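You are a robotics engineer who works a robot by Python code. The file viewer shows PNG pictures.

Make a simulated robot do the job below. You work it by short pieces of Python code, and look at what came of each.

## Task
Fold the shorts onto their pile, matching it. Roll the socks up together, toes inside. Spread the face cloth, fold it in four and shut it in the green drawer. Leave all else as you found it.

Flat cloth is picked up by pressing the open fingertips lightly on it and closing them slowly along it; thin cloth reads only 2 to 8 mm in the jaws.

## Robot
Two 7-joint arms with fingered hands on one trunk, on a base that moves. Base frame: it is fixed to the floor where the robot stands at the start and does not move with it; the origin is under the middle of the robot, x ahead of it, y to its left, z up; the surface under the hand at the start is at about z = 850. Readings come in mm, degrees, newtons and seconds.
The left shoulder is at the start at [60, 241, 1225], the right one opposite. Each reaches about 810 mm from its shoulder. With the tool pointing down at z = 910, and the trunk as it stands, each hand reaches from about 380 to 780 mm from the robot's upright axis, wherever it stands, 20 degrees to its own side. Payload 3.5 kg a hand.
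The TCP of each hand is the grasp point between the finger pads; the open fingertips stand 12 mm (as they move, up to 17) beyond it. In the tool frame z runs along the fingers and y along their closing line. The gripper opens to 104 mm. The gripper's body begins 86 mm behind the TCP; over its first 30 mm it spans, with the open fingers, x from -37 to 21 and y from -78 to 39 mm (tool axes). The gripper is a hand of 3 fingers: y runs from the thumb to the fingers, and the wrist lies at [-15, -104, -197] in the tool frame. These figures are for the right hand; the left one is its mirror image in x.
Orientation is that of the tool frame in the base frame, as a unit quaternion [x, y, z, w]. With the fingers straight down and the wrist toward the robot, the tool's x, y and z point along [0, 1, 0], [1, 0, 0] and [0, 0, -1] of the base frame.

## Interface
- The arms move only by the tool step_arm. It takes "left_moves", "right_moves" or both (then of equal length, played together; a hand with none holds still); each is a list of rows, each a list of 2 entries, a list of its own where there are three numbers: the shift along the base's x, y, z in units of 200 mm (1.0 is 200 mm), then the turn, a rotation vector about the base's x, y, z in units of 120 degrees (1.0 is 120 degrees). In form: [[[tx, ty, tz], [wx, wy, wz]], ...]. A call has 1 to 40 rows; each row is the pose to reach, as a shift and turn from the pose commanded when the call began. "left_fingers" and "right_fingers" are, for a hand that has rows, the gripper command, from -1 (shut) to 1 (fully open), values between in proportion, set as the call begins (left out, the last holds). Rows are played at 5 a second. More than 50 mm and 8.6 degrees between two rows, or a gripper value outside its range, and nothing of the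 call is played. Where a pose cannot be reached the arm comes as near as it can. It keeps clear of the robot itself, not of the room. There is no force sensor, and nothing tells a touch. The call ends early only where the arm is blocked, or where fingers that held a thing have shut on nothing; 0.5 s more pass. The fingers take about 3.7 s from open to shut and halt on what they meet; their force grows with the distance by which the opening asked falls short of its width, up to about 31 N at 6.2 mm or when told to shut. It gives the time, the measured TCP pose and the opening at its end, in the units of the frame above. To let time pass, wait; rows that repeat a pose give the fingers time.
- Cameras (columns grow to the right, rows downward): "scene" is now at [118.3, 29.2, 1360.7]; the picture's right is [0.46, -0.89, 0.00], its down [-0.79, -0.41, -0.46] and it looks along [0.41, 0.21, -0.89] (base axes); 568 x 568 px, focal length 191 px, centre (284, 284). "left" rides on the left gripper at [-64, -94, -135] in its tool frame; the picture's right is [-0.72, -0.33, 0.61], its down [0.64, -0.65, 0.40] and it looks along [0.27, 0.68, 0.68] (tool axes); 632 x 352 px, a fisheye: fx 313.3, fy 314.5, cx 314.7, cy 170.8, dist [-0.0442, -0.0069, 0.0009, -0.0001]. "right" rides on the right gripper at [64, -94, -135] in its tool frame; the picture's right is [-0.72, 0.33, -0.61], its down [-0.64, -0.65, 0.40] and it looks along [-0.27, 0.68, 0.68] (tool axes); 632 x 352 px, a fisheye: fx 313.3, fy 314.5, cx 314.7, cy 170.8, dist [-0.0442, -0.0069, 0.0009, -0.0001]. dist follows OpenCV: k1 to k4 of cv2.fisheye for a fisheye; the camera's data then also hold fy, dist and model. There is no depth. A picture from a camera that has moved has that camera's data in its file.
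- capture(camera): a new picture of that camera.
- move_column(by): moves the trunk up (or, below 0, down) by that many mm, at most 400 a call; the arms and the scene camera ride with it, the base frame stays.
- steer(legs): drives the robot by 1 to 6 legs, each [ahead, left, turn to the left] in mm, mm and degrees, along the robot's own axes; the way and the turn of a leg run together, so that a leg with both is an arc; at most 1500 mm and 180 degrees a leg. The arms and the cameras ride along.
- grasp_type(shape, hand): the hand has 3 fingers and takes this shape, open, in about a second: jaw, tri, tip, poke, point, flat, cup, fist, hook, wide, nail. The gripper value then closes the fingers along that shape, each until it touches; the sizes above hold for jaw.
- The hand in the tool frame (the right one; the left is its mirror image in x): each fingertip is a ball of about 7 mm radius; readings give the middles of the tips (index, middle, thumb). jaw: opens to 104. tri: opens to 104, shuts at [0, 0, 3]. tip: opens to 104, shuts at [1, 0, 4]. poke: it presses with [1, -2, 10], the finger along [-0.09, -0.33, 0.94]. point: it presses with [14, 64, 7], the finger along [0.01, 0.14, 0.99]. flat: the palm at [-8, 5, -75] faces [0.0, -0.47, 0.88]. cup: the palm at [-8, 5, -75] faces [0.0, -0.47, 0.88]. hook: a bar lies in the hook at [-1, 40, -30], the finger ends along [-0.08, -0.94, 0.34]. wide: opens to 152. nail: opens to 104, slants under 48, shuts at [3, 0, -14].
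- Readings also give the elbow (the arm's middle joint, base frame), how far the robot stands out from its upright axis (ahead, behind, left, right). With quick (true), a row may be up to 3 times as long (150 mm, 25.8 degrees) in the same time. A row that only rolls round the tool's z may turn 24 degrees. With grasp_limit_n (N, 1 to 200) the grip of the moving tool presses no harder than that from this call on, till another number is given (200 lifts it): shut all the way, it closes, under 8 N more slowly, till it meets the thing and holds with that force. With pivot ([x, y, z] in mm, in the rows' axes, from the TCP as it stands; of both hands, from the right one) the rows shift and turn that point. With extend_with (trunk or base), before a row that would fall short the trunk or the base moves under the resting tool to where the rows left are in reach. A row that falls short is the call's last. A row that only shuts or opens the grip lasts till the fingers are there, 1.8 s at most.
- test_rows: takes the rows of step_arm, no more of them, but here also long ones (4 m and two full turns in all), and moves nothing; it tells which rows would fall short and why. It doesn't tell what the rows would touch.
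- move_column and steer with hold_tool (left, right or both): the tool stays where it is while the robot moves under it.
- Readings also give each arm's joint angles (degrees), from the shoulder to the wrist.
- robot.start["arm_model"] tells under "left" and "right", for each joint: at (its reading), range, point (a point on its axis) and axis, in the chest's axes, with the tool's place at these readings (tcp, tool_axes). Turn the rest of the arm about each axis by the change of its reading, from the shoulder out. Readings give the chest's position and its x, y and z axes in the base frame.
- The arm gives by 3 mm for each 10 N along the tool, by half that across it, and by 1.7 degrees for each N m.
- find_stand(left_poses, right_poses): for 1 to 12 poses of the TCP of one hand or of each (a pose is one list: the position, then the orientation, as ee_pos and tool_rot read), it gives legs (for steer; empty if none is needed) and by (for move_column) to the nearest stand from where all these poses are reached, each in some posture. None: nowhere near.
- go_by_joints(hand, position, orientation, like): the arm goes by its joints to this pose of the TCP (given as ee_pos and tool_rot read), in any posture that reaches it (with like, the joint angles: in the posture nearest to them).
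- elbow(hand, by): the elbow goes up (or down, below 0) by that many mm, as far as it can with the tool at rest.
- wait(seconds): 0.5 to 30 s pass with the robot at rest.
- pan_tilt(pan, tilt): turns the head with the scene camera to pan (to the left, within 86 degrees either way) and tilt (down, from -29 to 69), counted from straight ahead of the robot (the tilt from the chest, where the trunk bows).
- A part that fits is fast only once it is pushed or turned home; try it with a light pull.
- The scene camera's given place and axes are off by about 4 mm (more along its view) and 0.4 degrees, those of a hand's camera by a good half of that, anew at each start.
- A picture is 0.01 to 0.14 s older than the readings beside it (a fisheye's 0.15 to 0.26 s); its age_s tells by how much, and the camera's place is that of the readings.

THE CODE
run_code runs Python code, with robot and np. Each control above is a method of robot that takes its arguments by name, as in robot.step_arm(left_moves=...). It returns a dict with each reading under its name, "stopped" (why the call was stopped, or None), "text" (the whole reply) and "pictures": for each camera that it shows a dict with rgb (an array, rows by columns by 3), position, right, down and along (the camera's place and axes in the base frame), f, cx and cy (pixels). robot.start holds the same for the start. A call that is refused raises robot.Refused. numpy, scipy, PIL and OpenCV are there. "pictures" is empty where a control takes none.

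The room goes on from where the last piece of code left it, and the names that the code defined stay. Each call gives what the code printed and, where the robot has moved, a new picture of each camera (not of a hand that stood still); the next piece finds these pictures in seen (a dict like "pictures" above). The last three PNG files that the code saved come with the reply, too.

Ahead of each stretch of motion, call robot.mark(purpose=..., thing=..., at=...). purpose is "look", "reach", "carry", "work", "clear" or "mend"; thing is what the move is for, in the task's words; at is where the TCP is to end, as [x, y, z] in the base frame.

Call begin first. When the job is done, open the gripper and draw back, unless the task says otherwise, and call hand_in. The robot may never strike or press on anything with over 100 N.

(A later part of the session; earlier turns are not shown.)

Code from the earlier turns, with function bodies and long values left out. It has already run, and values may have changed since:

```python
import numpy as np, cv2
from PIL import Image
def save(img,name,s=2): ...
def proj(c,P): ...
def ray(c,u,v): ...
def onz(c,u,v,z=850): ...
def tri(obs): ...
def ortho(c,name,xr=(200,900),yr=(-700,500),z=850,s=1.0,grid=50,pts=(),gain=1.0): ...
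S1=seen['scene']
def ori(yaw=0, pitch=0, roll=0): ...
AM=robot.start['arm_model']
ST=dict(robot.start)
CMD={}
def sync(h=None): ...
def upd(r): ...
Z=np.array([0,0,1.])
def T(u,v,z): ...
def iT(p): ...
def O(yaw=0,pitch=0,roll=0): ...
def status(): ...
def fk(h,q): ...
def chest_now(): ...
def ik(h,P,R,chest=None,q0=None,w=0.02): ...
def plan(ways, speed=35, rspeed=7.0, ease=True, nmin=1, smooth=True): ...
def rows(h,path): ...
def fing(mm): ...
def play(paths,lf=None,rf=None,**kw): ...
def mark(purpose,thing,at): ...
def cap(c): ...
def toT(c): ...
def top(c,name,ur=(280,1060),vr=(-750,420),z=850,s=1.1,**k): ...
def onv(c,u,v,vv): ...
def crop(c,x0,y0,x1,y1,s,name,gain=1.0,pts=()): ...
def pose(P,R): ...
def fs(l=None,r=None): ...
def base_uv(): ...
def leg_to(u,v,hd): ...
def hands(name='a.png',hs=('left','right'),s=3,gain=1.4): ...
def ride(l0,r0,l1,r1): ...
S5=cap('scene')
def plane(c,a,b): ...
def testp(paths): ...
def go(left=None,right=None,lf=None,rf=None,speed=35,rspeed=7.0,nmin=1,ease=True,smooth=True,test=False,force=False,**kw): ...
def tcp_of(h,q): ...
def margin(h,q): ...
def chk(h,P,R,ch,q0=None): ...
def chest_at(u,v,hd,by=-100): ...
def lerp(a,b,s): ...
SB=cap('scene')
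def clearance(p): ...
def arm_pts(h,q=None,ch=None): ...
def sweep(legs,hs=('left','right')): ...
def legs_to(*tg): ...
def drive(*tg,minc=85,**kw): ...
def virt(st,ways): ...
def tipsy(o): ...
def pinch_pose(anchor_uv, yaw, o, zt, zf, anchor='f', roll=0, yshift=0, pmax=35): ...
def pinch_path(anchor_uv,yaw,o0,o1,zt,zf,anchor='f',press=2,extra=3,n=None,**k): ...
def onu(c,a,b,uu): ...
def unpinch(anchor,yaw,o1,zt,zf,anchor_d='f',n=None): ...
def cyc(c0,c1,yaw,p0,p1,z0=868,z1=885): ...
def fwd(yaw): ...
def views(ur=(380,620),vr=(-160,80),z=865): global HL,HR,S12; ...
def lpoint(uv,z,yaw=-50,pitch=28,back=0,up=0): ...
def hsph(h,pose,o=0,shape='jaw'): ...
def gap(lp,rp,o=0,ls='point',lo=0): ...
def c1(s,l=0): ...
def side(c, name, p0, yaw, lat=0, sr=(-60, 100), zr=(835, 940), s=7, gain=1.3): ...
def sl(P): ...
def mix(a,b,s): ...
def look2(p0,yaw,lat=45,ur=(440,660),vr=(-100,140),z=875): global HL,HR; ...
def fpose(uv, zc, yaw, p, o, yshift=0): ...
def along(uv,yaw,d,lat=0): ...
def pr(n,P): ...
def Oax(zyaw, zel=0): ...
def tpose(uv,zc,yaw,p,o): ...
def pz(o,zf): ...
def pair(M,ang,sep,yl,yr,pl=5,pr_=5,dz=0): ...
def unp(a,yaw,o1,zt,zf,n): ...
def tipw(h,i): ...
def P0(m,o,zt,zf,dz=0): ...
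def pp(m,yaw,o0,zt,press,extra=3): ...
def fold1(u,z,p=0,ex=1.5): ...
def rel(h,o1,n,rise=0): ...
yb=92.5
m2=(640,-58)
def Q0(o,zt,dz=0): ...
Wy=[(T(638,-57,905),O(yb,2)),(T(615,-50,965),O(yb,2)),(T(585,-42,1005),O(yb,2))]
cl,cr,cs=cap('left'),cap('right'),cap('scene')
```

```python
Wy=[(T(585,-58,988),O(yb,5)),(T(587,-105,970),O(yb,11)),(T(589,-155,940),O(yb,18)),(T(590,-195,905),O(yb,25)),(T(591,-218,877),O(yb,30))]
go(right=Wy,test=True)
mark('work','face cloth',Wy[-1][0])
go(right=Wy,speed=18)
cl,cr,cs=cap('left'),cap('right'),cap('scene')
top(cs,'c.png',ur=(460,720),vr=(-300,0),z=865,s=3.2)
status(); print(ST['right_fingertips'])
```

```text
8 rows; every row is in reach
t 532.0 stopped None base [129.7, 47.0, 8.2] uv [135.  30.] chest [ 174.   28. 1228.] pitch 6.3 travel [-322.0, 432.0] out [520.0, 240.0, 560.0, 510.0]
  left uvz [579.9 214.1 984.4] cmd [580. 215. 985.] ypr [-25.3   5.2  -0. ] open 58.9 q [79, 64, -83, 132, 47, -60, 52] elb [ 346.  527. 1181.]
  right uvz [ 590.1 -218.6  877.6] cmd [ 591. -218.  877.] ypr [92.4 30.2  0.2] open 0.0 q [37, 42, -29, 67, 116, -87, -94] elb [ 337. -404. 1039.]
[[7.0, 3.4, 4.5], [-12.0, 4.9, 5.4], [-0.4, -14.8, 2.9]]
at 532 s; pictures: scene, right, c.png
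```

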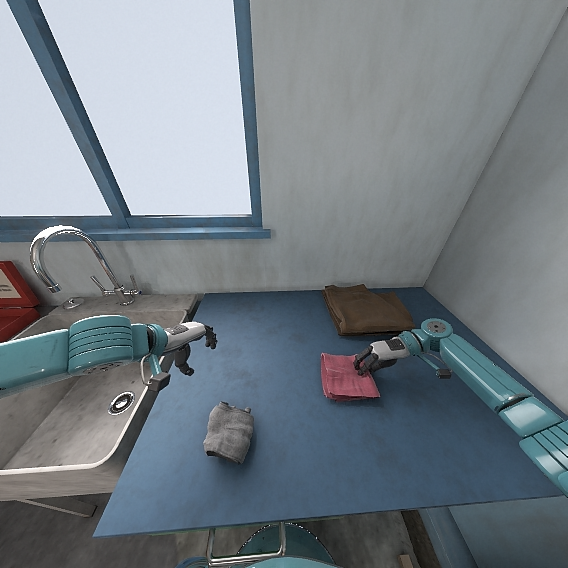

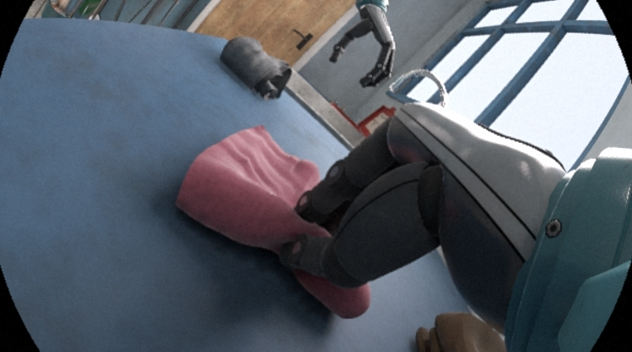

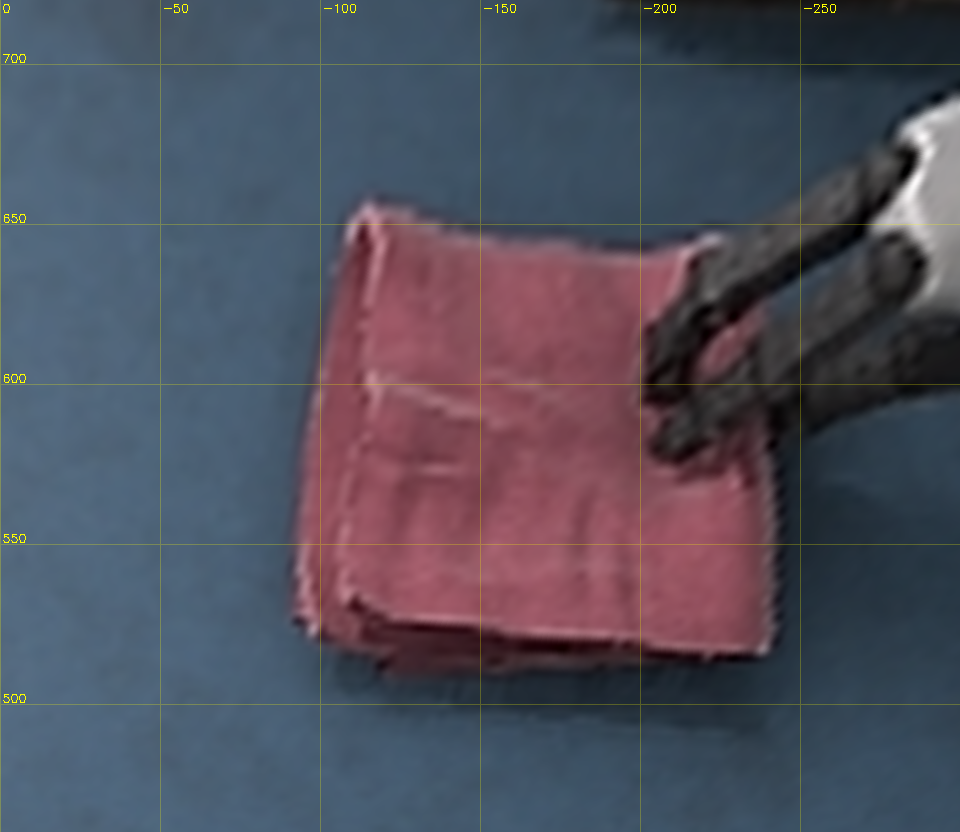

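```python
crop(cs,310,340,390,410,11,'a.png',gain=1.6)
crop(cs,150,490,420,568,4,'b.png',gain=1.6)
Image.fromarray(cv2.resize(cl['rgb'],None,fx=2,fy=2,interpolation=cv2.INTER_CUBIC)).save('c.png')
```

```text
at 532 s; pictures: a.png, b.png, c.png
```

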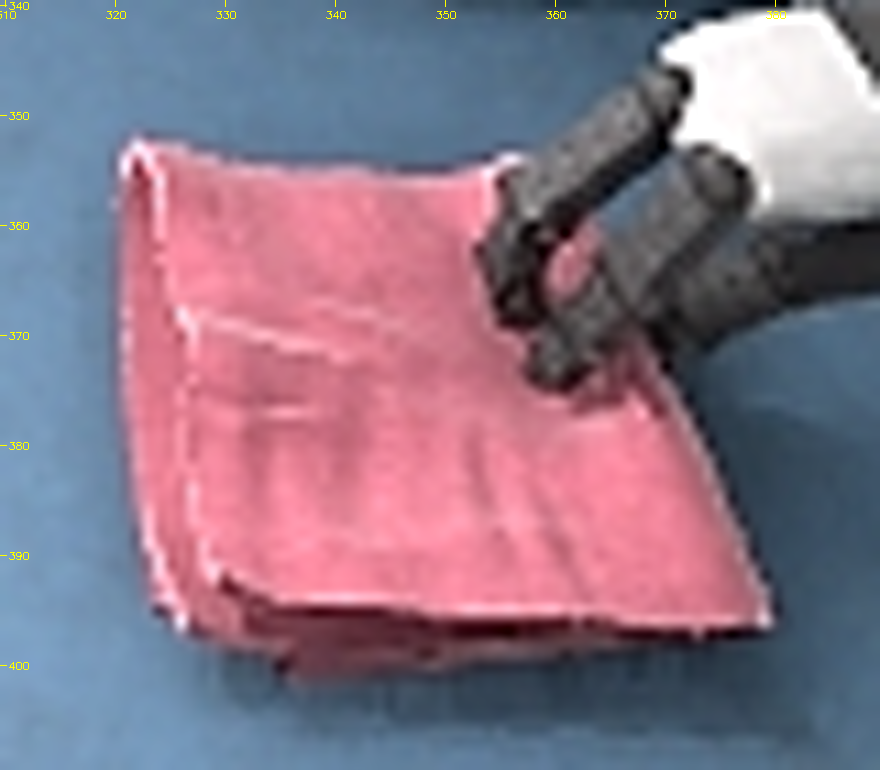

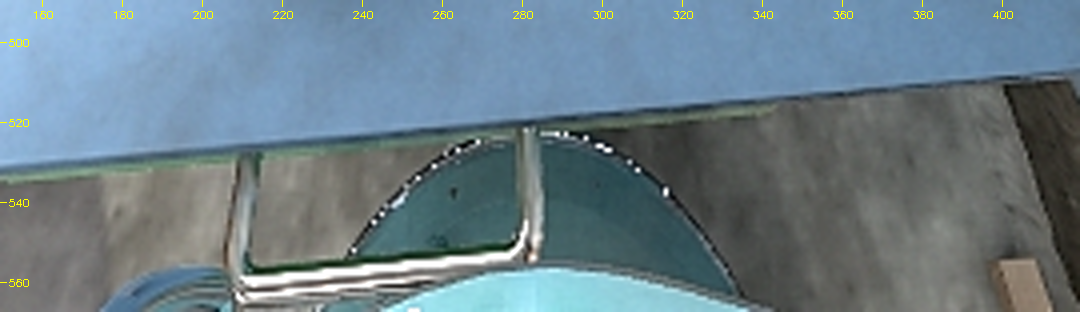

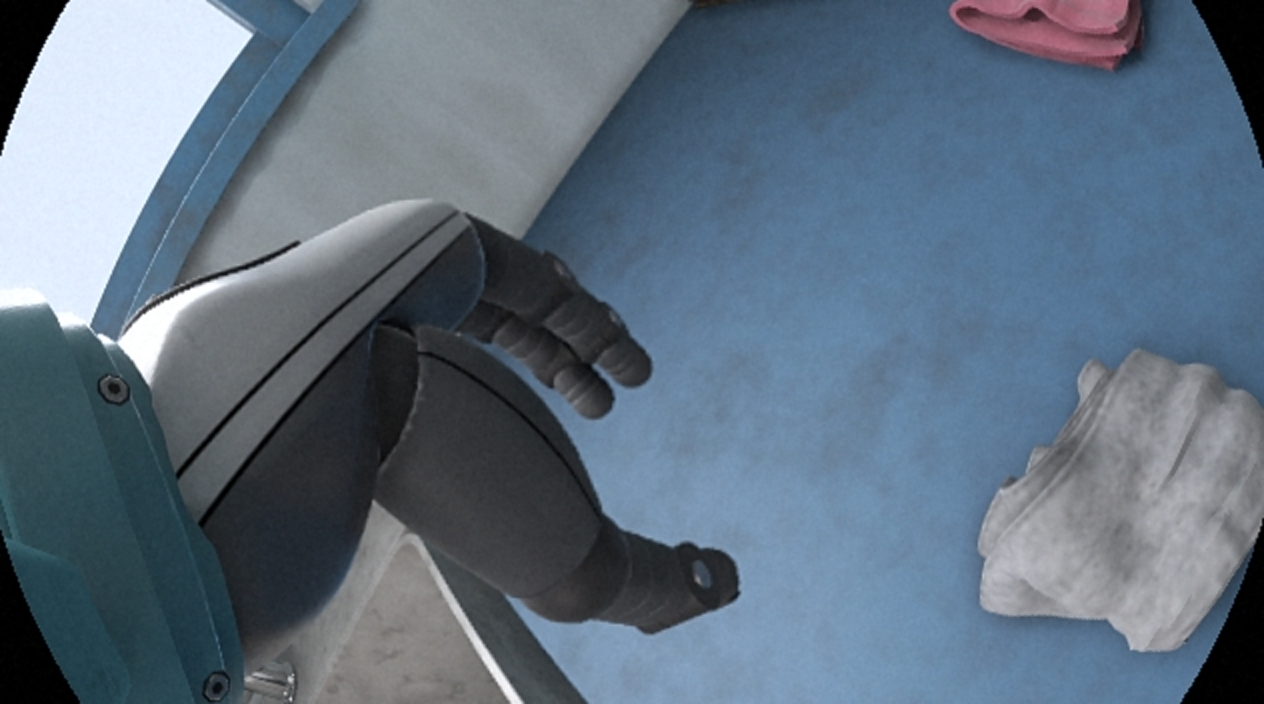

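```python
crop(cl,465,0,585,50,9,'a.png',gain=1.5)
for n,(x,y,z) in dict(bot=(557,34,856),l3=(563,27,862),l2=(568,18,868),top=(562,12,875)).items(): print(n,iT(onz(cl,x,y,z)).round())
for z in (770,785,800):
    print(z,[iT(onz(cs,x,y,z)).round().tolist() for x,y in [(209.5,560),(282,553),(212,528),(281,522),(343,517)]])
```

```text
bot [ 538. -100.  856.]
l3 [ 529. -108.  862.]
l2 [ 521. -120.  868.]
top [ 529. -121.  875.]
770 [[287.0, 164.0, 770.0], [288.0, 28.0, 770.0], [324.0, 169.0, 770.0], [325.0, 29.0, 770.0], [326.0, -101.0, 770.0]]
785 [[287.0, 161.0, 785.0], [288.0, 28.0, 785.0], [323.0, 166.0, 785.0], [324.0, 29.0, 785.0], [325.0, -98.0, 785.0]]
800 [[287.0, 157.0, 800.0], [288.0, 28.0, 800.0], [322.0, 162.0, 800.0], [324.0, 29.0, 800.0], [324.0, -95.0, 800.0]]
at 532 s; pictures: a.png
```

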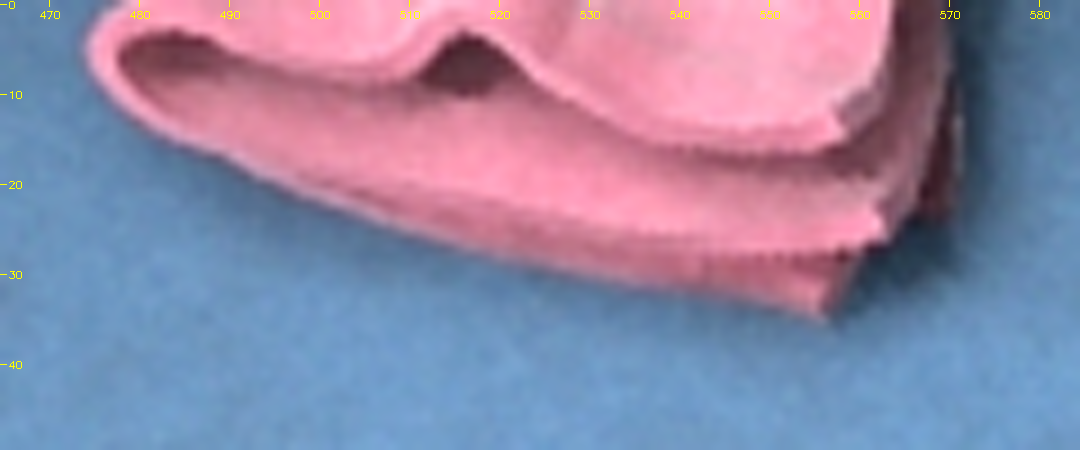

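```python
for k,v in list(globals().items()):
    if isinstance(v,dict) and 'rgb' in v: print(k,v['rgb'].shape,iT(v['position']).round(),np.round(v['along'],2))
```

```text
S1 (568, 568, 3) [ 120.  -62. 1380.] [ 0.55 -0.38 -0.74]
S2 (568, 568, 3) [ 122.  -62. 1379.] [ 0.55 -0.38 -0.74]
H2 (352, 632, 3) [ 477. -364. 1104.] [ 0.9  -0.15 -0.4 ]
H0 (352, 632, 3) [ 459.  -80. 1086.] [ 0.68 -0.27 -0.68]
S3 (568, 568, 3) [ 329.   87. 1282.] [ 0.69  0.17 -0.71]
HR (352, 632, 3) [ 354.  -73. 1005.] [ 0.73  0.33 -0.61]
HL (352, 632, 3) [574. 140. 999.] [ 0.21 -0.84 -0.5 ]
S4 (568, 568, 3) [ 329.   87. 1282.] [ 0.69  0.17 -0.71]
S5 (568, 568, 3) [ 137.  208. 1282.] [ 0.71 -0.01 -0.71]
S6 (568, 568, 3) [ 137.  208. 1282.] [ 0.71 -0.01 -0.71]
S7 (568, 568, 3) [ 137.  208. 1282.] [ 0.71 -0.01 -0.71]
HR2 (352, 632, 3) [ 705. -437. 1093.] [ 0.67 -0.42 -0.61]
HL2 (352, 632, 3) [ 517.  186. 1097.] [ 0.66 -0.54 -0.52]
S8 (568, 568, 3) [ 225.  202. 1282.] [ 0.71 -0.01 -0.71]
S9 (568, 568, 3) [ 165.  125. 1376.] [ 0.62 -0.03 -0.79]
SB (568, 568, 3) [ 177.  -49. 1416.] [ 0.33 -0.85 -0.42]
S10 (568, 568, 3) [ 166.  125. 1374.] [ 0.62 -0.03 -0.79]
S11 (568, 568, 3) [ 344. -161. 1391.] [ 0.75 -0.14 -0.64]
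S12 (568, 568, 3) [ 197.  256. 1370.] [ 0.54 -0.21 -0.82]
S (568, 568, 3) [ 285.   24. 1400.] [ 0.82  0.07 -0.57]
cl (352, 632, 3) [ 457.  201. 1110.] [ 0.79  0.03 -0.61]
HR1 (352, 632, 3) [ 592. -324. 1123.] [ 0.59 -0.62 -0.52]
HL1 (352, 632, 3) [ 534.  130. 1133.] [ 0.84 -0.47 -0.26]
cs (568, 568, 3) [ 285.   25. 1399.] [ 0.82  0.07 -0.57]
cr (352, 632, 3) [ 533. -369.  947.] [ 0.1   0.96 -0.24]
at 532 s; pictures: none, as the robot has not moved
```

```python
s0=robot.start['pictures']; print(s0.keys())
ims=[s0['scene']['rgb'],S1['rgb'],S5['rgb'],SB['rgb']]
Image.fromarray(np.vstack([np.hstack(ims[:2]),np.hstack(ims[2:])])).save('a.png')
print(iT(s0['scene']['position']))
print(AM['left']['range'],AM['right']['range'])
```

```text
dict_keys(['scene', 'right', 'left'])
[ 121.09929191   13.50894141 1360.7       ]
[[-66.0, 170.0], [-23.0, 147.0], [-147.0, 147.0], [2.0, 144.0], [-164.0, 164.0], [-115.0, 115.0], [-172.0, 172.0]] [[-66.0, 170.0], [-23.0, 147.0], [-147.0, 147.0], [2.0, 144.0], [-164.0, 164.0], [-115.0, 115.0], [-172.0, 172.0]]
at 532 s; pictures: a.png
```

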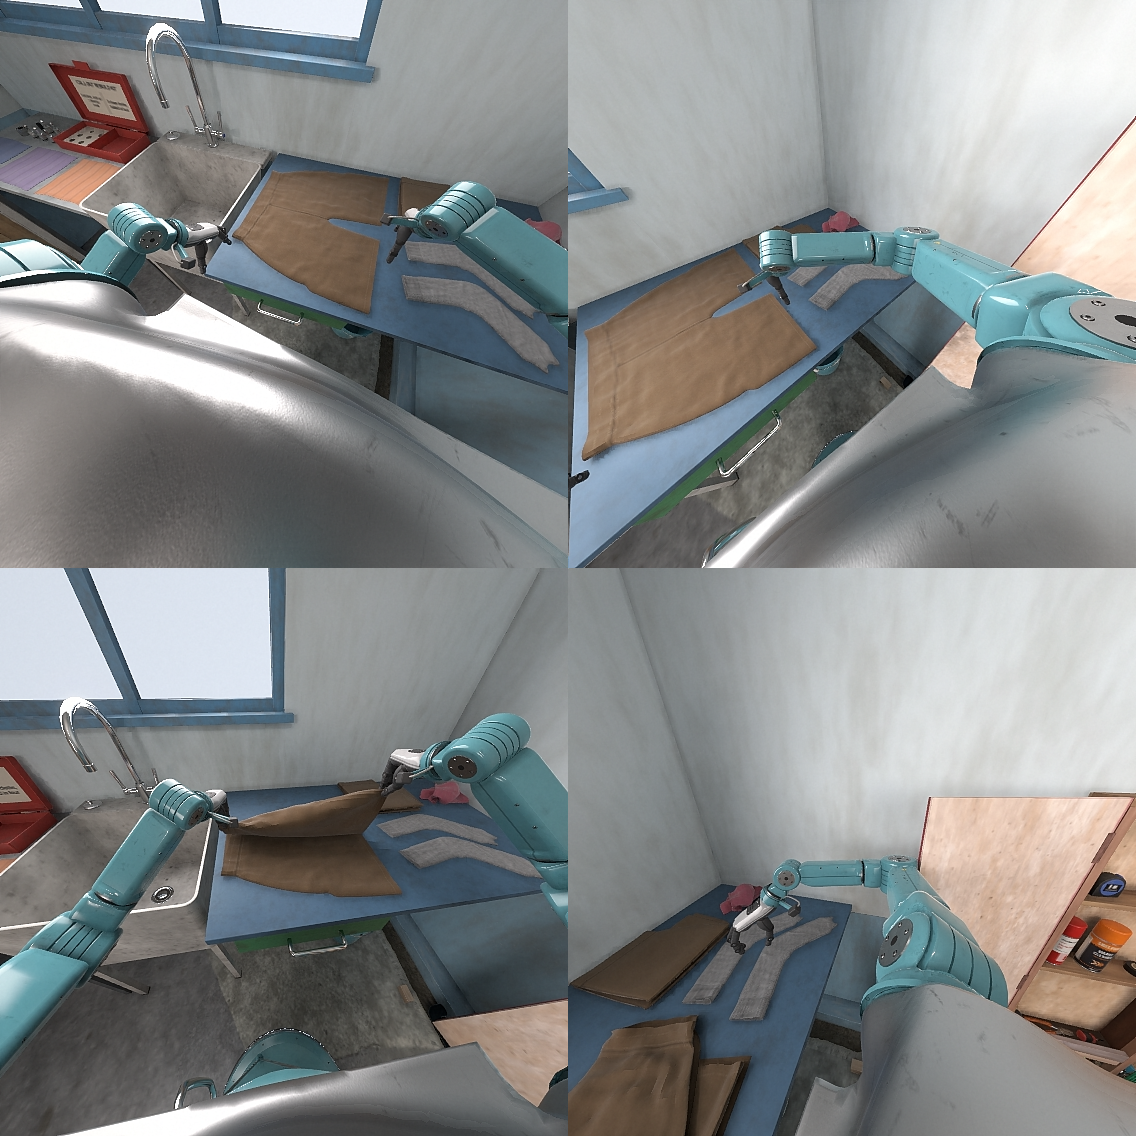

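```python
crop(s0['scene'],205,265,365,355,6,'a.png',gain=1.7)
crop(S1,50,360,260,540,5,'b.png',gain=1.7)
crop(S5,205,335,405,405,5.5,'c.png',gain=1.7)
```

```text
at 532 s; pictures: a.png, b.png, c.png
```

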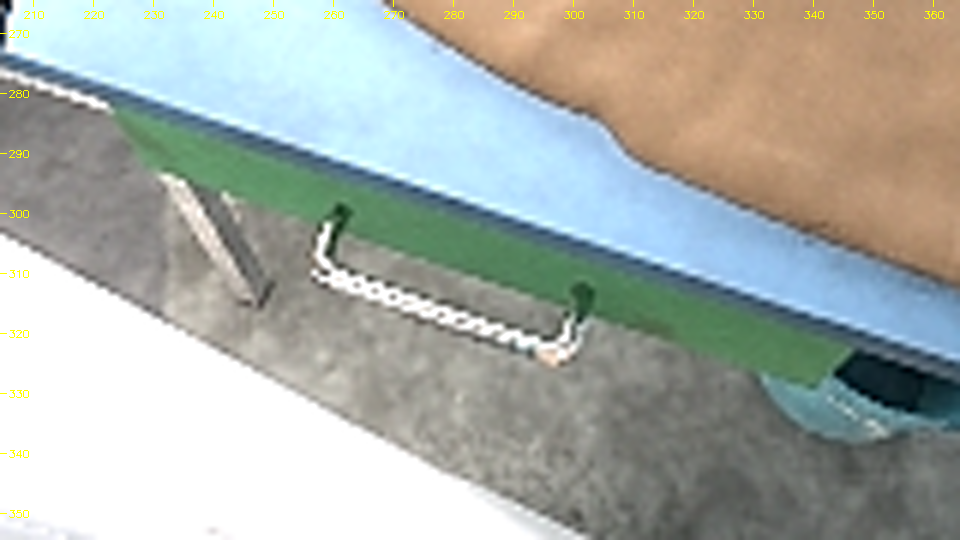

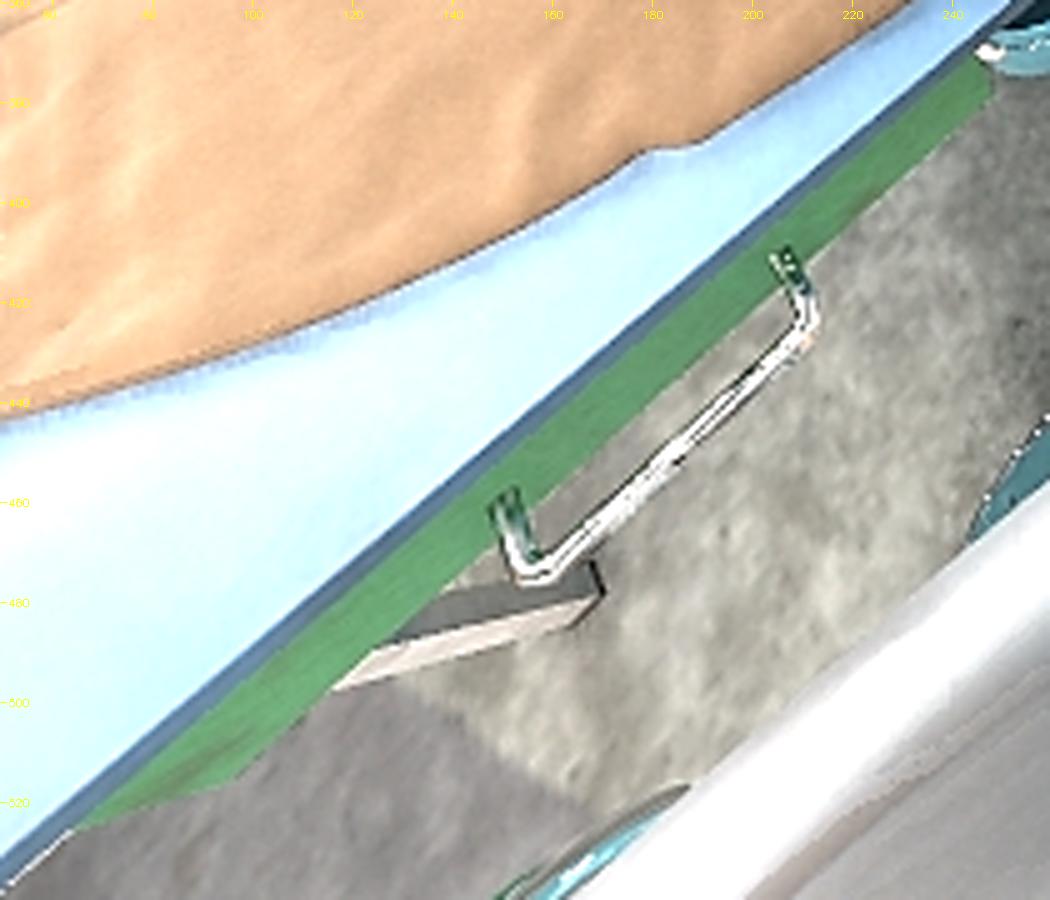

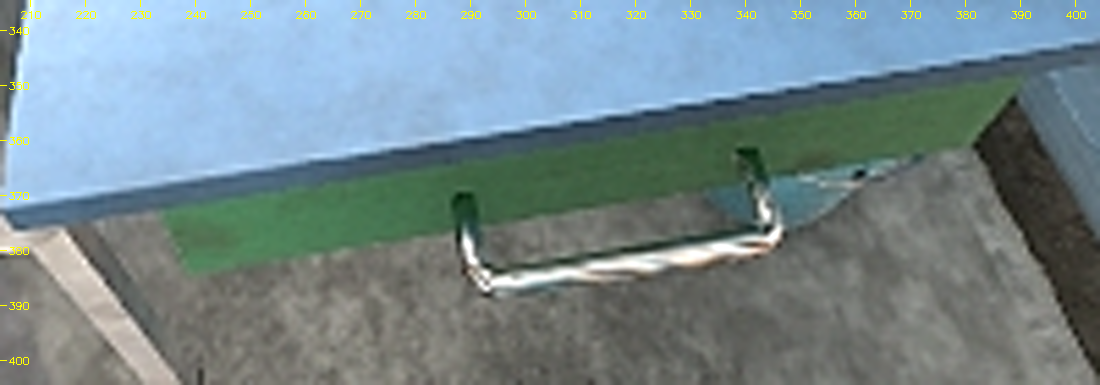

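```python
S0=s0['scene']
pts=dict(hL=[(S0,257.5,309),(S1,155.5,475),(S5,291.5,386),(cs,209,562)],
 hR=[(S0,298,323.5),(S1,211.5,425),(S5,345.5,378),(cs,282.5,553.5)],
 pL=[(S0,261.3,299.8),(S1,150,459),(S5,288.7,371),(cs,212,529)],
 pR=[(S0,301.7,313),(S1,205.5,410.5),(S5,340.3,363),(cs,281,522)],
 bL=[(S0,228,292),(S1,96,515),(S5,239,384.5)],
 bR=[(S0,341,329),(S1,248,379),(S5,381.5,361.5)],
 tL=[(S0,222.5,282.5),(S1,64,525),(S5,233.5,372.5)],
 tR=[(S0,347,323),(S1,245,371),(S5,390,348.5)])
for n,o in pts.items():
    P,e=tri(o); print(n,iT(P).round(1),np.round(e,1))
```

```text
hL [286.4 164.9 782.8] [2.4 4.  3.  3.6]
hR [286.7  29.6 779.3] [2.8 4.5 2.2 2.6]
pL [322.8 167.2 779.9] [3.3 3.8 1.4 0.7]
pR [324.9  28.7 776.9] [2.9 3.4 1.6 0.1]
bL [323.5 300.5 737.7] [1.2 1.8 1.1]
bR [ 326.4 -104.1  739.5] [5.8 4.3 2.9]
tL [323.8 299.6 816.7] [4.1 3.3 1. ]
tR [ 329.8 -105.4  805.4] [4.5 3.2 1.5]
at 532 s; pictures: none, as the robot has not moved
```

```python
def tst(h,st,ways,dz=0,pre=()):
    vw=[(P-dz*Z,R) for P,R in virt(st,ways)]
    path=plan({h:list(pre)+vw},speed=45,rspeed=8)
    t=testp(path).split('\n')[0]
    return 'ok' if t.startswith('every') else t[t.find('(')+1:][:70]+' /%d'%len(path[h])
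import itertools
for (bu,bv,hd,dz) in [(-250,60,0,0),(-300,60,0,0),(-300,60,0,-100),(-250,60,0,-100),(-200,40,-15,0),(-250,60,-15,0),(-200,60,-25,0)]:
    out=[]
    for p in (30,45,60):
        out.append(tst('left',(bu,bv,hd),[(T(250,130,860),O(0,p)),(T(288,120,780),O(0,p)),(T(180,120,780),O(0,p)),(T(80,120,780),O(0,p))],dz))
    rr=tst('right',(bu,bv,hd),[(T(280,-50,1000),O(85,25)),(T(205,180,920),O(90,10)),(T(205,100,860),O(90,15)),(T(205,30,775),O(90,25))],dz)
    print((bu,bv,hd,dz),out,'R',rr)
```

```text
(-250, 60, 0, 0) ['ok', 'ok', 'ok'] R ok
(-300, 60, 0, 0) ['ok', 'ok', 'ok'] R ok
(-300, 60, 0, -100) ['ok', 'ok', 'ok'] R ok
(-250, 60, 0, -100) ["row 14: the arm would meet the robot's body; short by 4.0 mm and 0.0 d /16", "row 18: the arm would meet the robot's body; short by 21.0 mm and 0.0  /19", 'ok'] R ok
(-200, 40, -15, 0) ['ok', 'row 4: joint 4 at its end (1 is at the shoulder); short by 6.0 mm and  /19', 'row 4: joint 4 at its end (1 is at the shoulder); short by 6.0 mm and  /20'] R ok
(-250, 60, -15, 0) ['ok', 'ok', 'ok'] R row 18: the arm would meet the other arm; short by 10.0 mm and 1.0 deg /26
(-200, 60, -25, 0) ['row 3: joint 4 at its end (1 is at the shoulder); short by 8.0 mm and  /19', 'row 3: joint 4 at its end (1 is at the shoulder); short by 8.0 mm and  /20', 'row 3: joint 4 at its end (1 is at the shoulder); short by 8.0 mm and  /21'] R row 18: the arm would meet the other arm; short by 20.0 mm and 1.0 deg /28
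at 532 s; pictures: scene
```

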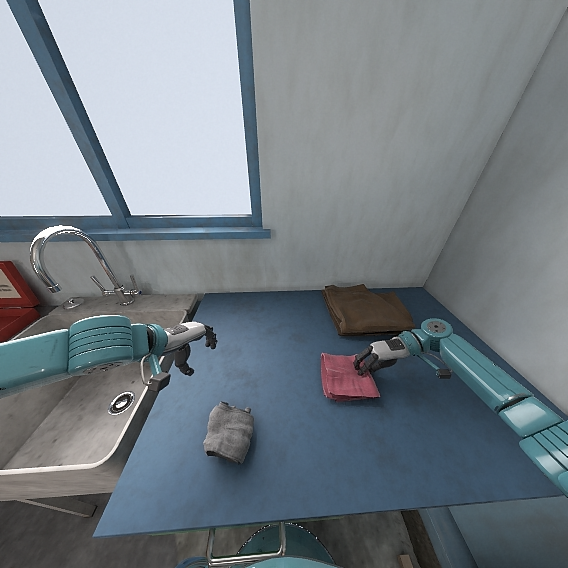

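```python
mark('look','floor behind, for the green drawer',CMD['right'][0])
r=upd(robot.pan_tilt(pan=86,tilt=50))
cb=cap('scene'); print(iT(cb['position']))
Image.fromarray(cv2.resize(cb['rgb'],None,fx=1.7,fy=1.7,interpolation=cv2.INTER_CUBIC)).save('a.png')
top(cb,'b.png',ur=(-1300,500),vr=(-700,1100),z=0,s=0.5,grid=100)
```

```text
[ 201.09026868  106.2615351  1377.        ]
at 534 s; pictures: scene, a.png, b.png
```

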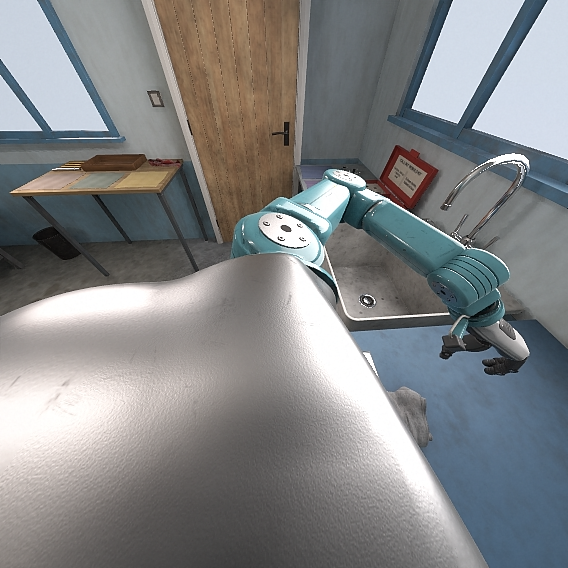

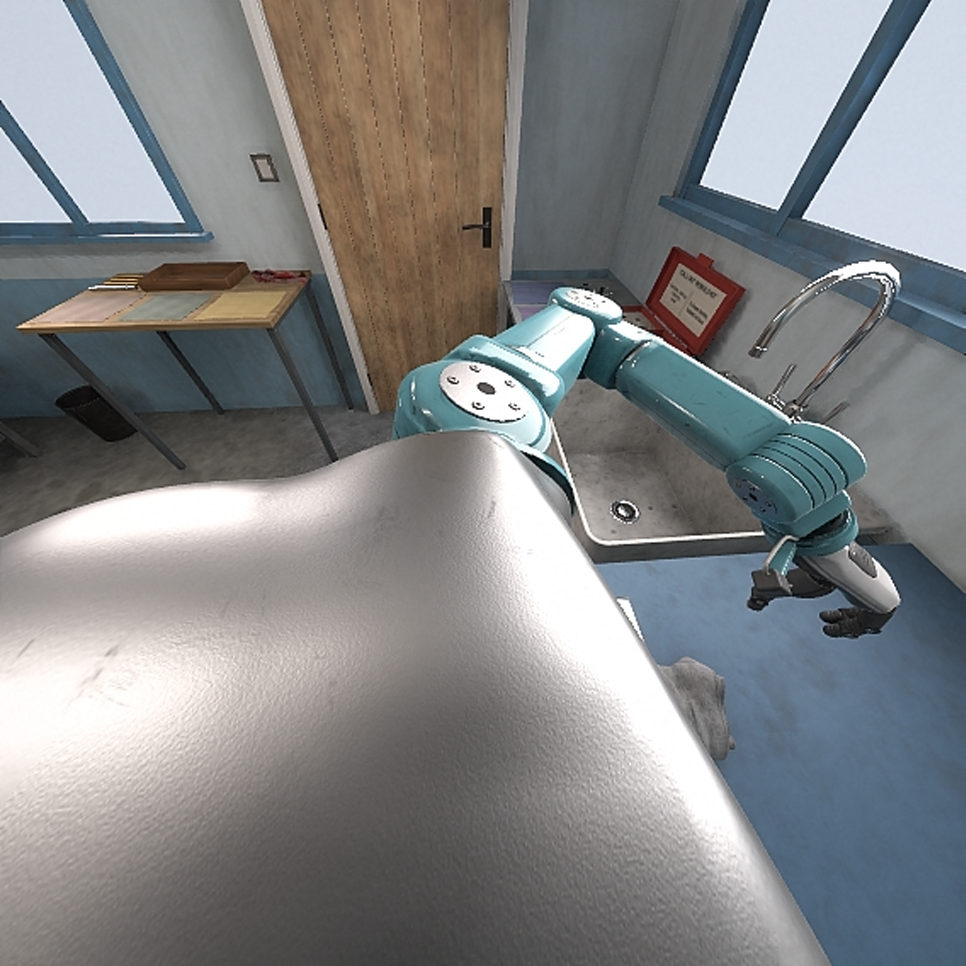

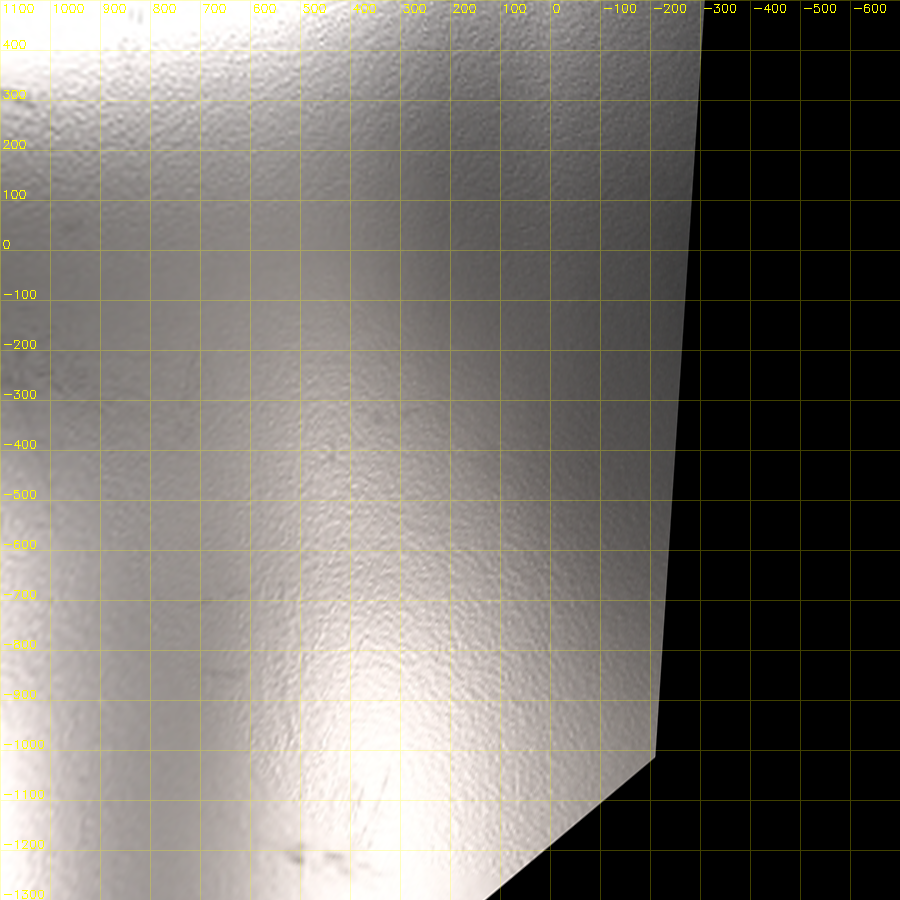

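```python
r=upd(robot.pan_tilt(pan=0,tilt=44))
Rw=[(T(591,-200,912),O(yb,30)),(T(593,-165,960),O(yb,27)),(T(598,-140,1012),O(yb,24))]
Lw=[(T(588,200,985),O(-20,12)),(T(600,175,985),O(-10,24)),(T(612,150,985),O(-3,35))]
print([round(gap(a,b,0,'jaw',44)) for a,b in zip(Lw,Rw)])
go(left=Lw,right=Rw,test=True)
mark('carry','face cloth',Rw[-1][0])
go(left=Lw,right=Rw,speed=18,lf=44)
print(ST['right_fingertips'])
mark('carry','face cloth',Rw[-1][0]+T(-255,60,0)-T(135,30,0))
drive((-255,60,0.5))
cl,cr,cs=cap('left'),cap('right'),cap('scene')
print(ST['right_fingertips'])
```

```text
[358, 288, 220]
7 rows; every row is in reach
[[7.0, 3.4, 4.5], [-12.0, 4.9, 5.4], [-0.4, -14.8, 2.9]]
legs [[-389.4, 34.4, -0.2]] clear 113
t 541.7 stopped None base [-257.1, 24.0, 7.5] uv [-252.   57.] chest [-215.   61. 1228.] pitch 6.3 travel [-322.0, 432.0] out [530.0, 240.0, 480.0, 520.0]
  left uvz [223.4 178.7 984.8] cmd [223.4 178.7 984.8] ypr [-3.3 35.   0.1] open 43.8 q [61, 43, -87, 134, -15, -88, 86] elb [   4.  484. 1088.]
  right uvz [ 207.2 -111.6 1011.8] cmd [ 207.2 -111.6 1011.8] ypr [92.1 24.2  0.2] open 0.0 q [49, 44, -32, 92, 112, -80, -62] elb [ -24. -379. 1075.]
[[7.0, 3.4, 4.5], [-12.0, 4.9, 5.4], [-0.4, -14.8, 2.9]]
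at 543 s; pictures: scene, right, left
```

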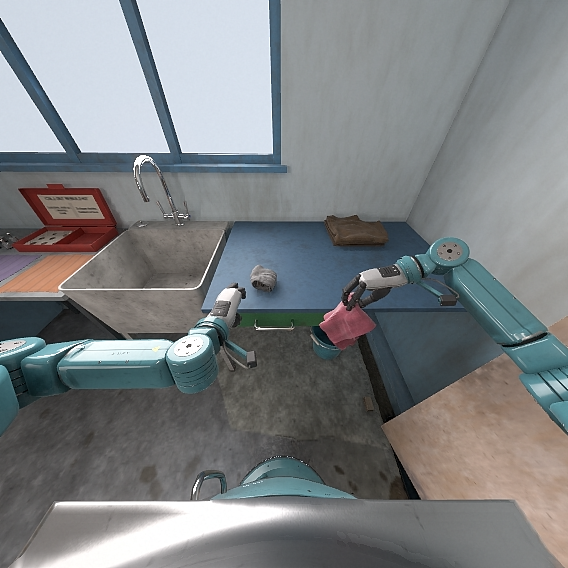

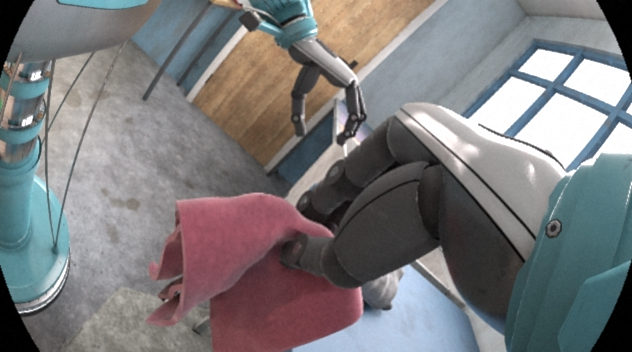

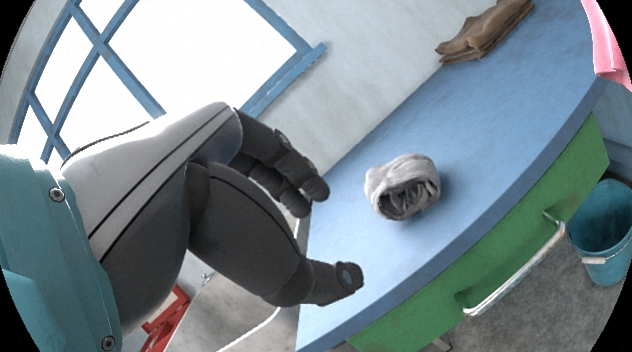

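```python
crop(cl,430,180,600,335,6,'a.png',gain=1.2)
crop(cs,225,295,345,345,8,'b.png',gain=1.5)
CL0,CS0=cl,cs
```

```text
at 543 s; pictures: a.png, b.png
```

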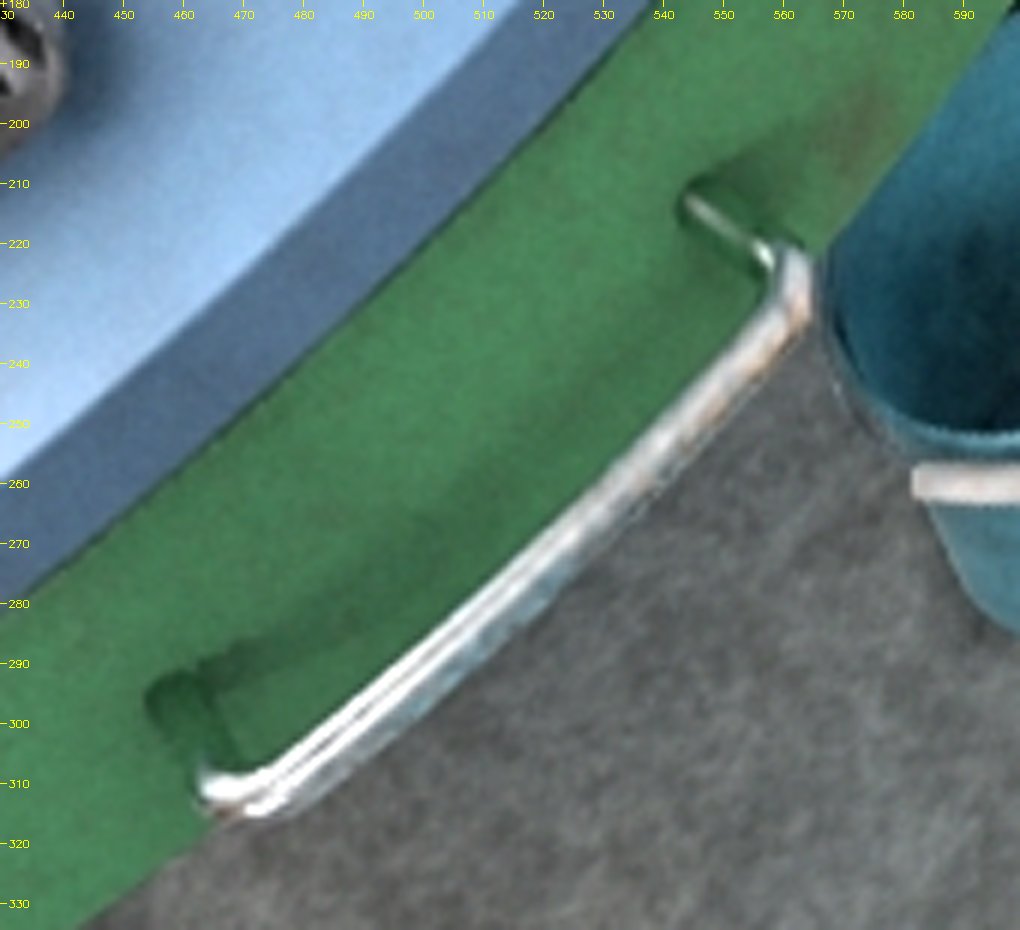

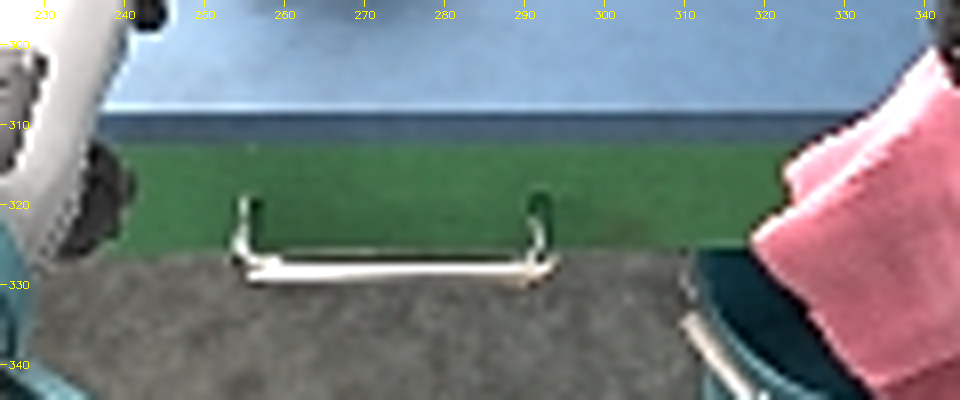

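```python
for n,o in dict(hL=[(cl,467,313),(cs,255,328.3)],hR=[(cl,564,226),(cs,292.5,328)],pL=[(cl,459,296),(cs,255.8,320)],pR=[(cl,545.5,212),(cs,291.7,320)]).items():
    P,e=tri(o+pts[n]); print(n,iT(P).round(1),np.round(e,1), iT(onz(cl,*o[0][1:],780)).round(1))
Rg=O(0,45); zt_=Rg.apply([0,0,1])
G=T(289,108,780)
mark('reach','green drawer',G)
go(left=[(T(225,135,890),O(-1,42)),(G-70*zt_,Rg)],speed=26)
cl=cap('left'); CL1=cl
Image.fromarray(cv2.resize(cl['rgb'],None,fx=2,fy=2,interpolation=cv2.INTER_CUBIC)).save('a.png'); status()
```

```text
hL [285.8 164.5 784. ] [4.8 5.6 2.4 4.2 3.3 3.2] [294.6 162.9 780. ]
hR [285.3  28.6 783.5] [4.9 3.7 2.  4.8 3.7 2.8] [291.7  22.2 780. ]
pL [322.3 166.2 780.6] [4.8 3.4 2.6 4.4 2.2 0.2] [325.2 162.  780. ]
pR [322.7  28.4 782.9] [5.8 5.4 2.7 3.1 3.3 1.9] [331.3  21.8 780. ]
t 545.6 stopped None base [-257.4, 23.9, 7.5] uv [-252.   57.] chest [-215.   61. 1228.] pitch 6.3 travel [-322.0, 432.0] out [530.0, 240.0, 380.0, 520.0]
  left uvz [239.3 108.4 829.4] cmd [239.5 108.  829.5] ypr [-0.4 45.1  0.1] open 44.2 q [46, 21, -98, 95, -45, -84, 107] elb [  -9.  381. 1000.]
  right uvz [ 207.1 -111.6 1011.7] cmd [ 207.2 -111.6 1011.8] ypr [92.1 24.2  0.2] open 0.0 q [49, 44, -32, 92, 112, -80, -62] elb [ -25. -379. 1075.]
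at 546 s; pictures: scene, left, a.png
```

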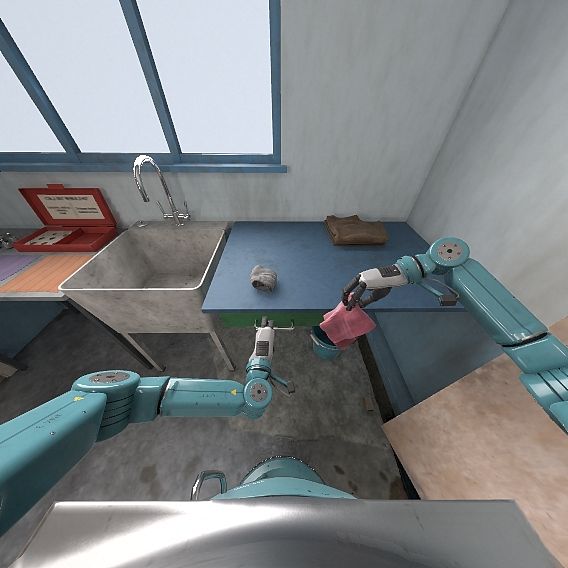

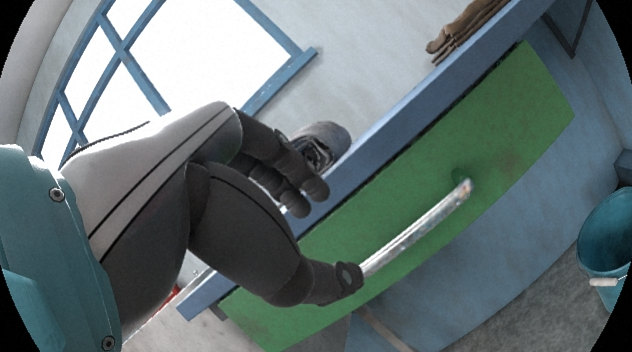

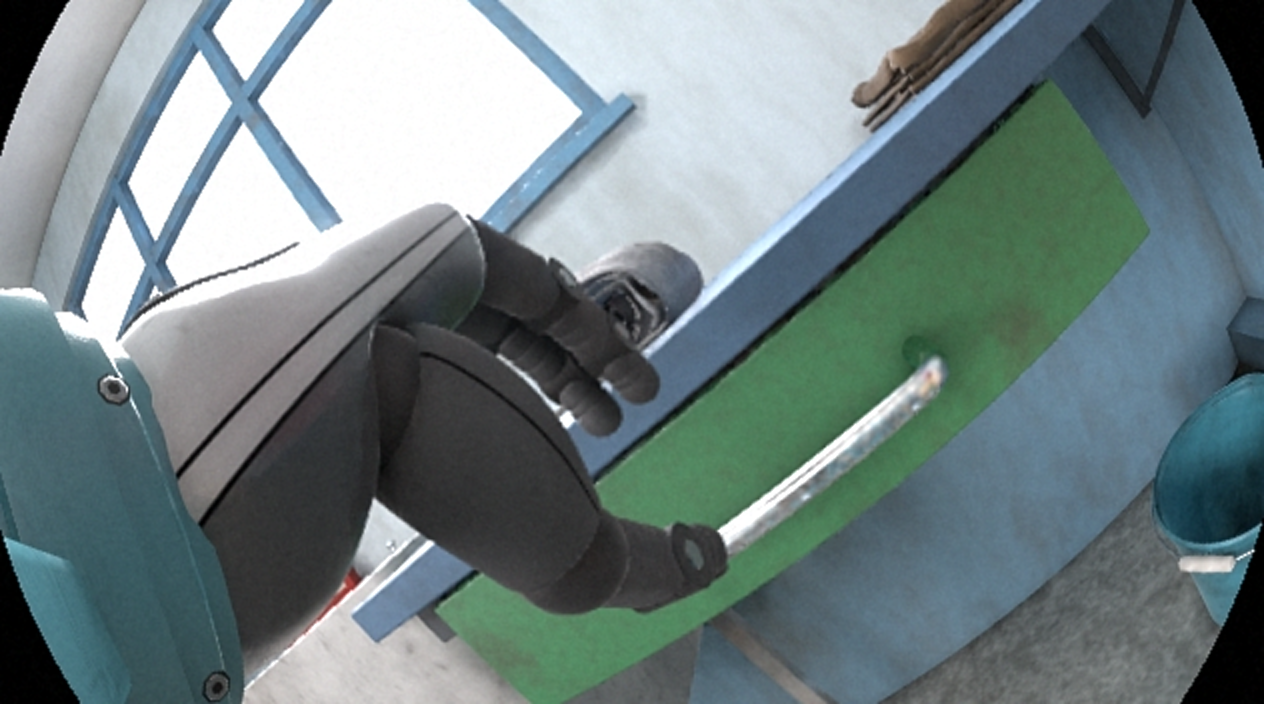

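```python
def lineuz(obs):
    A=[];b=[]
    for c,x,y in obs:
        p=iT(c['position']); d=iT(c['position']+100*ray(c,x,y))-p
        n=np.array([-d[2],d[0]]); n/=np.linalg.norm(n); A.append(n); b.append(n@p[[0,2]])
    s=np.linalg.lstsq(np.array(A),np.array(b),rcond=None)[0]; return s.round(1),(np.array(A)@s-b).round(1)
print('bar',lineuz([(CL0,500,291.5),(CL0,530,264),(CL0,550,241.5),(CL1,375,264),(CL1,420,228),(CL1,450,202)]))
print('table top edge',lineuz([(CL0,430,258.5),(CL0,470,223),(CL0,514,180),(CL1,380,122),(CL1,420,84)]))
print('front top',lineuz([(CL0,430,279),(CL0,490,230),(CL0,535,181),(CL1,350,199),(CL1,450,110)]))
for n,o in dict(pR=[(CL0,545.5,212),(CL1,459,175)],tR=[(CL0,593,112),(CL1,525,40)],bR=[(CL0,610,162),(CL1,575,117)]).items():
    P,e=tri(o); print(n,iT(P).round(1),np.round(e,1))
crop(CL1,340,150,500,300,6,'a.png',pts=[T(289,v,780) for v in (30,60,90)])
```

```text
bar (array([293.4, 775.9]), array([ 0.8,  0.5, -1.4,  1.1, -0.1, -0.9]))
table top edge (array([324. , 853.5]), array([ 0.9, -0.3, -0.7,  0.7, -0.7]))
front top (array([335.8, 821. ]), array([ 0.1,  1.4, -1.6,  0.6, -0.6]))
pR [335.4  21.6 775.3] [1.5 1.5]
tR [ 332.9 -110.4  821.2] [1. 1.]
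bR [ 337.3 -114.7  731.9] [2.2 2.2]
at 546 s; pictures: a.png
```

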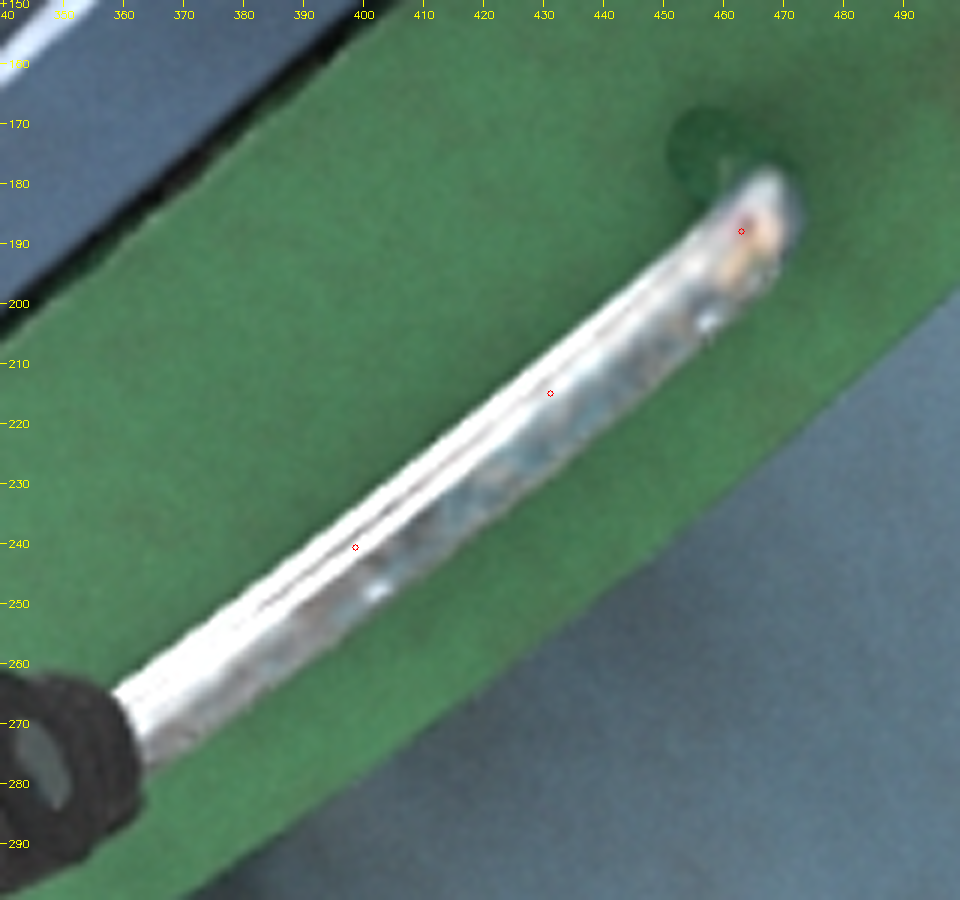

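```python
B=T(293.5,104,777); G=B+7*zt_
mark('reach','green drawer',G)
go(left=[(G-25*zt_,Rg),(G,Rg)],speed=[18,9],lf=34)
print(iT(ST['left_ee_pos']),iT(G),ST['left_fingertips'])
r=play({'left':[(G,Rg)]*6},lf=0)
status(); print(ST['left_fingertips'])
```

```text
[298.45098537 104.94212373 772.4       ] [298.44974747 104.         772.05025253] [[-5.9, 24.2, 4.0], [10.3, 23.5, 3.6], [-0.7, -25.3, 3.3]]
t 550.1 stopped None base [-257.4, 23.9, 7.5] uv [-252.   57.] chest [-214.   61. 1228.] pitch 6.4 travel [-322.0, 432.0] out [570.0, 240.0, 340.0, 520.0]
  left uvz [299.5 105.3 769.7] cmd [298.4 104.  772.1] ypr [-0.3 45.1 -0. ] open 0.0 q [46, 12, -97, 68, -47, -70, 119] elb [ -6. 335. 991.]
  right uvz [ 207.6 -111.5 1011.5] cmd [ 207.2 -111.6 1011.8] ypr [92.1 24.2  0.2] open 0.0 q [49, 44, -32, 92, 112, -80, -62] elb [ -25. -379. 1075.]
[[-6.4, 1.0, 3.0], [8.9, -1.4, 0.8], [-1.3, -7.4, 2.0]]
at 550 s; pictures: scene, left
```

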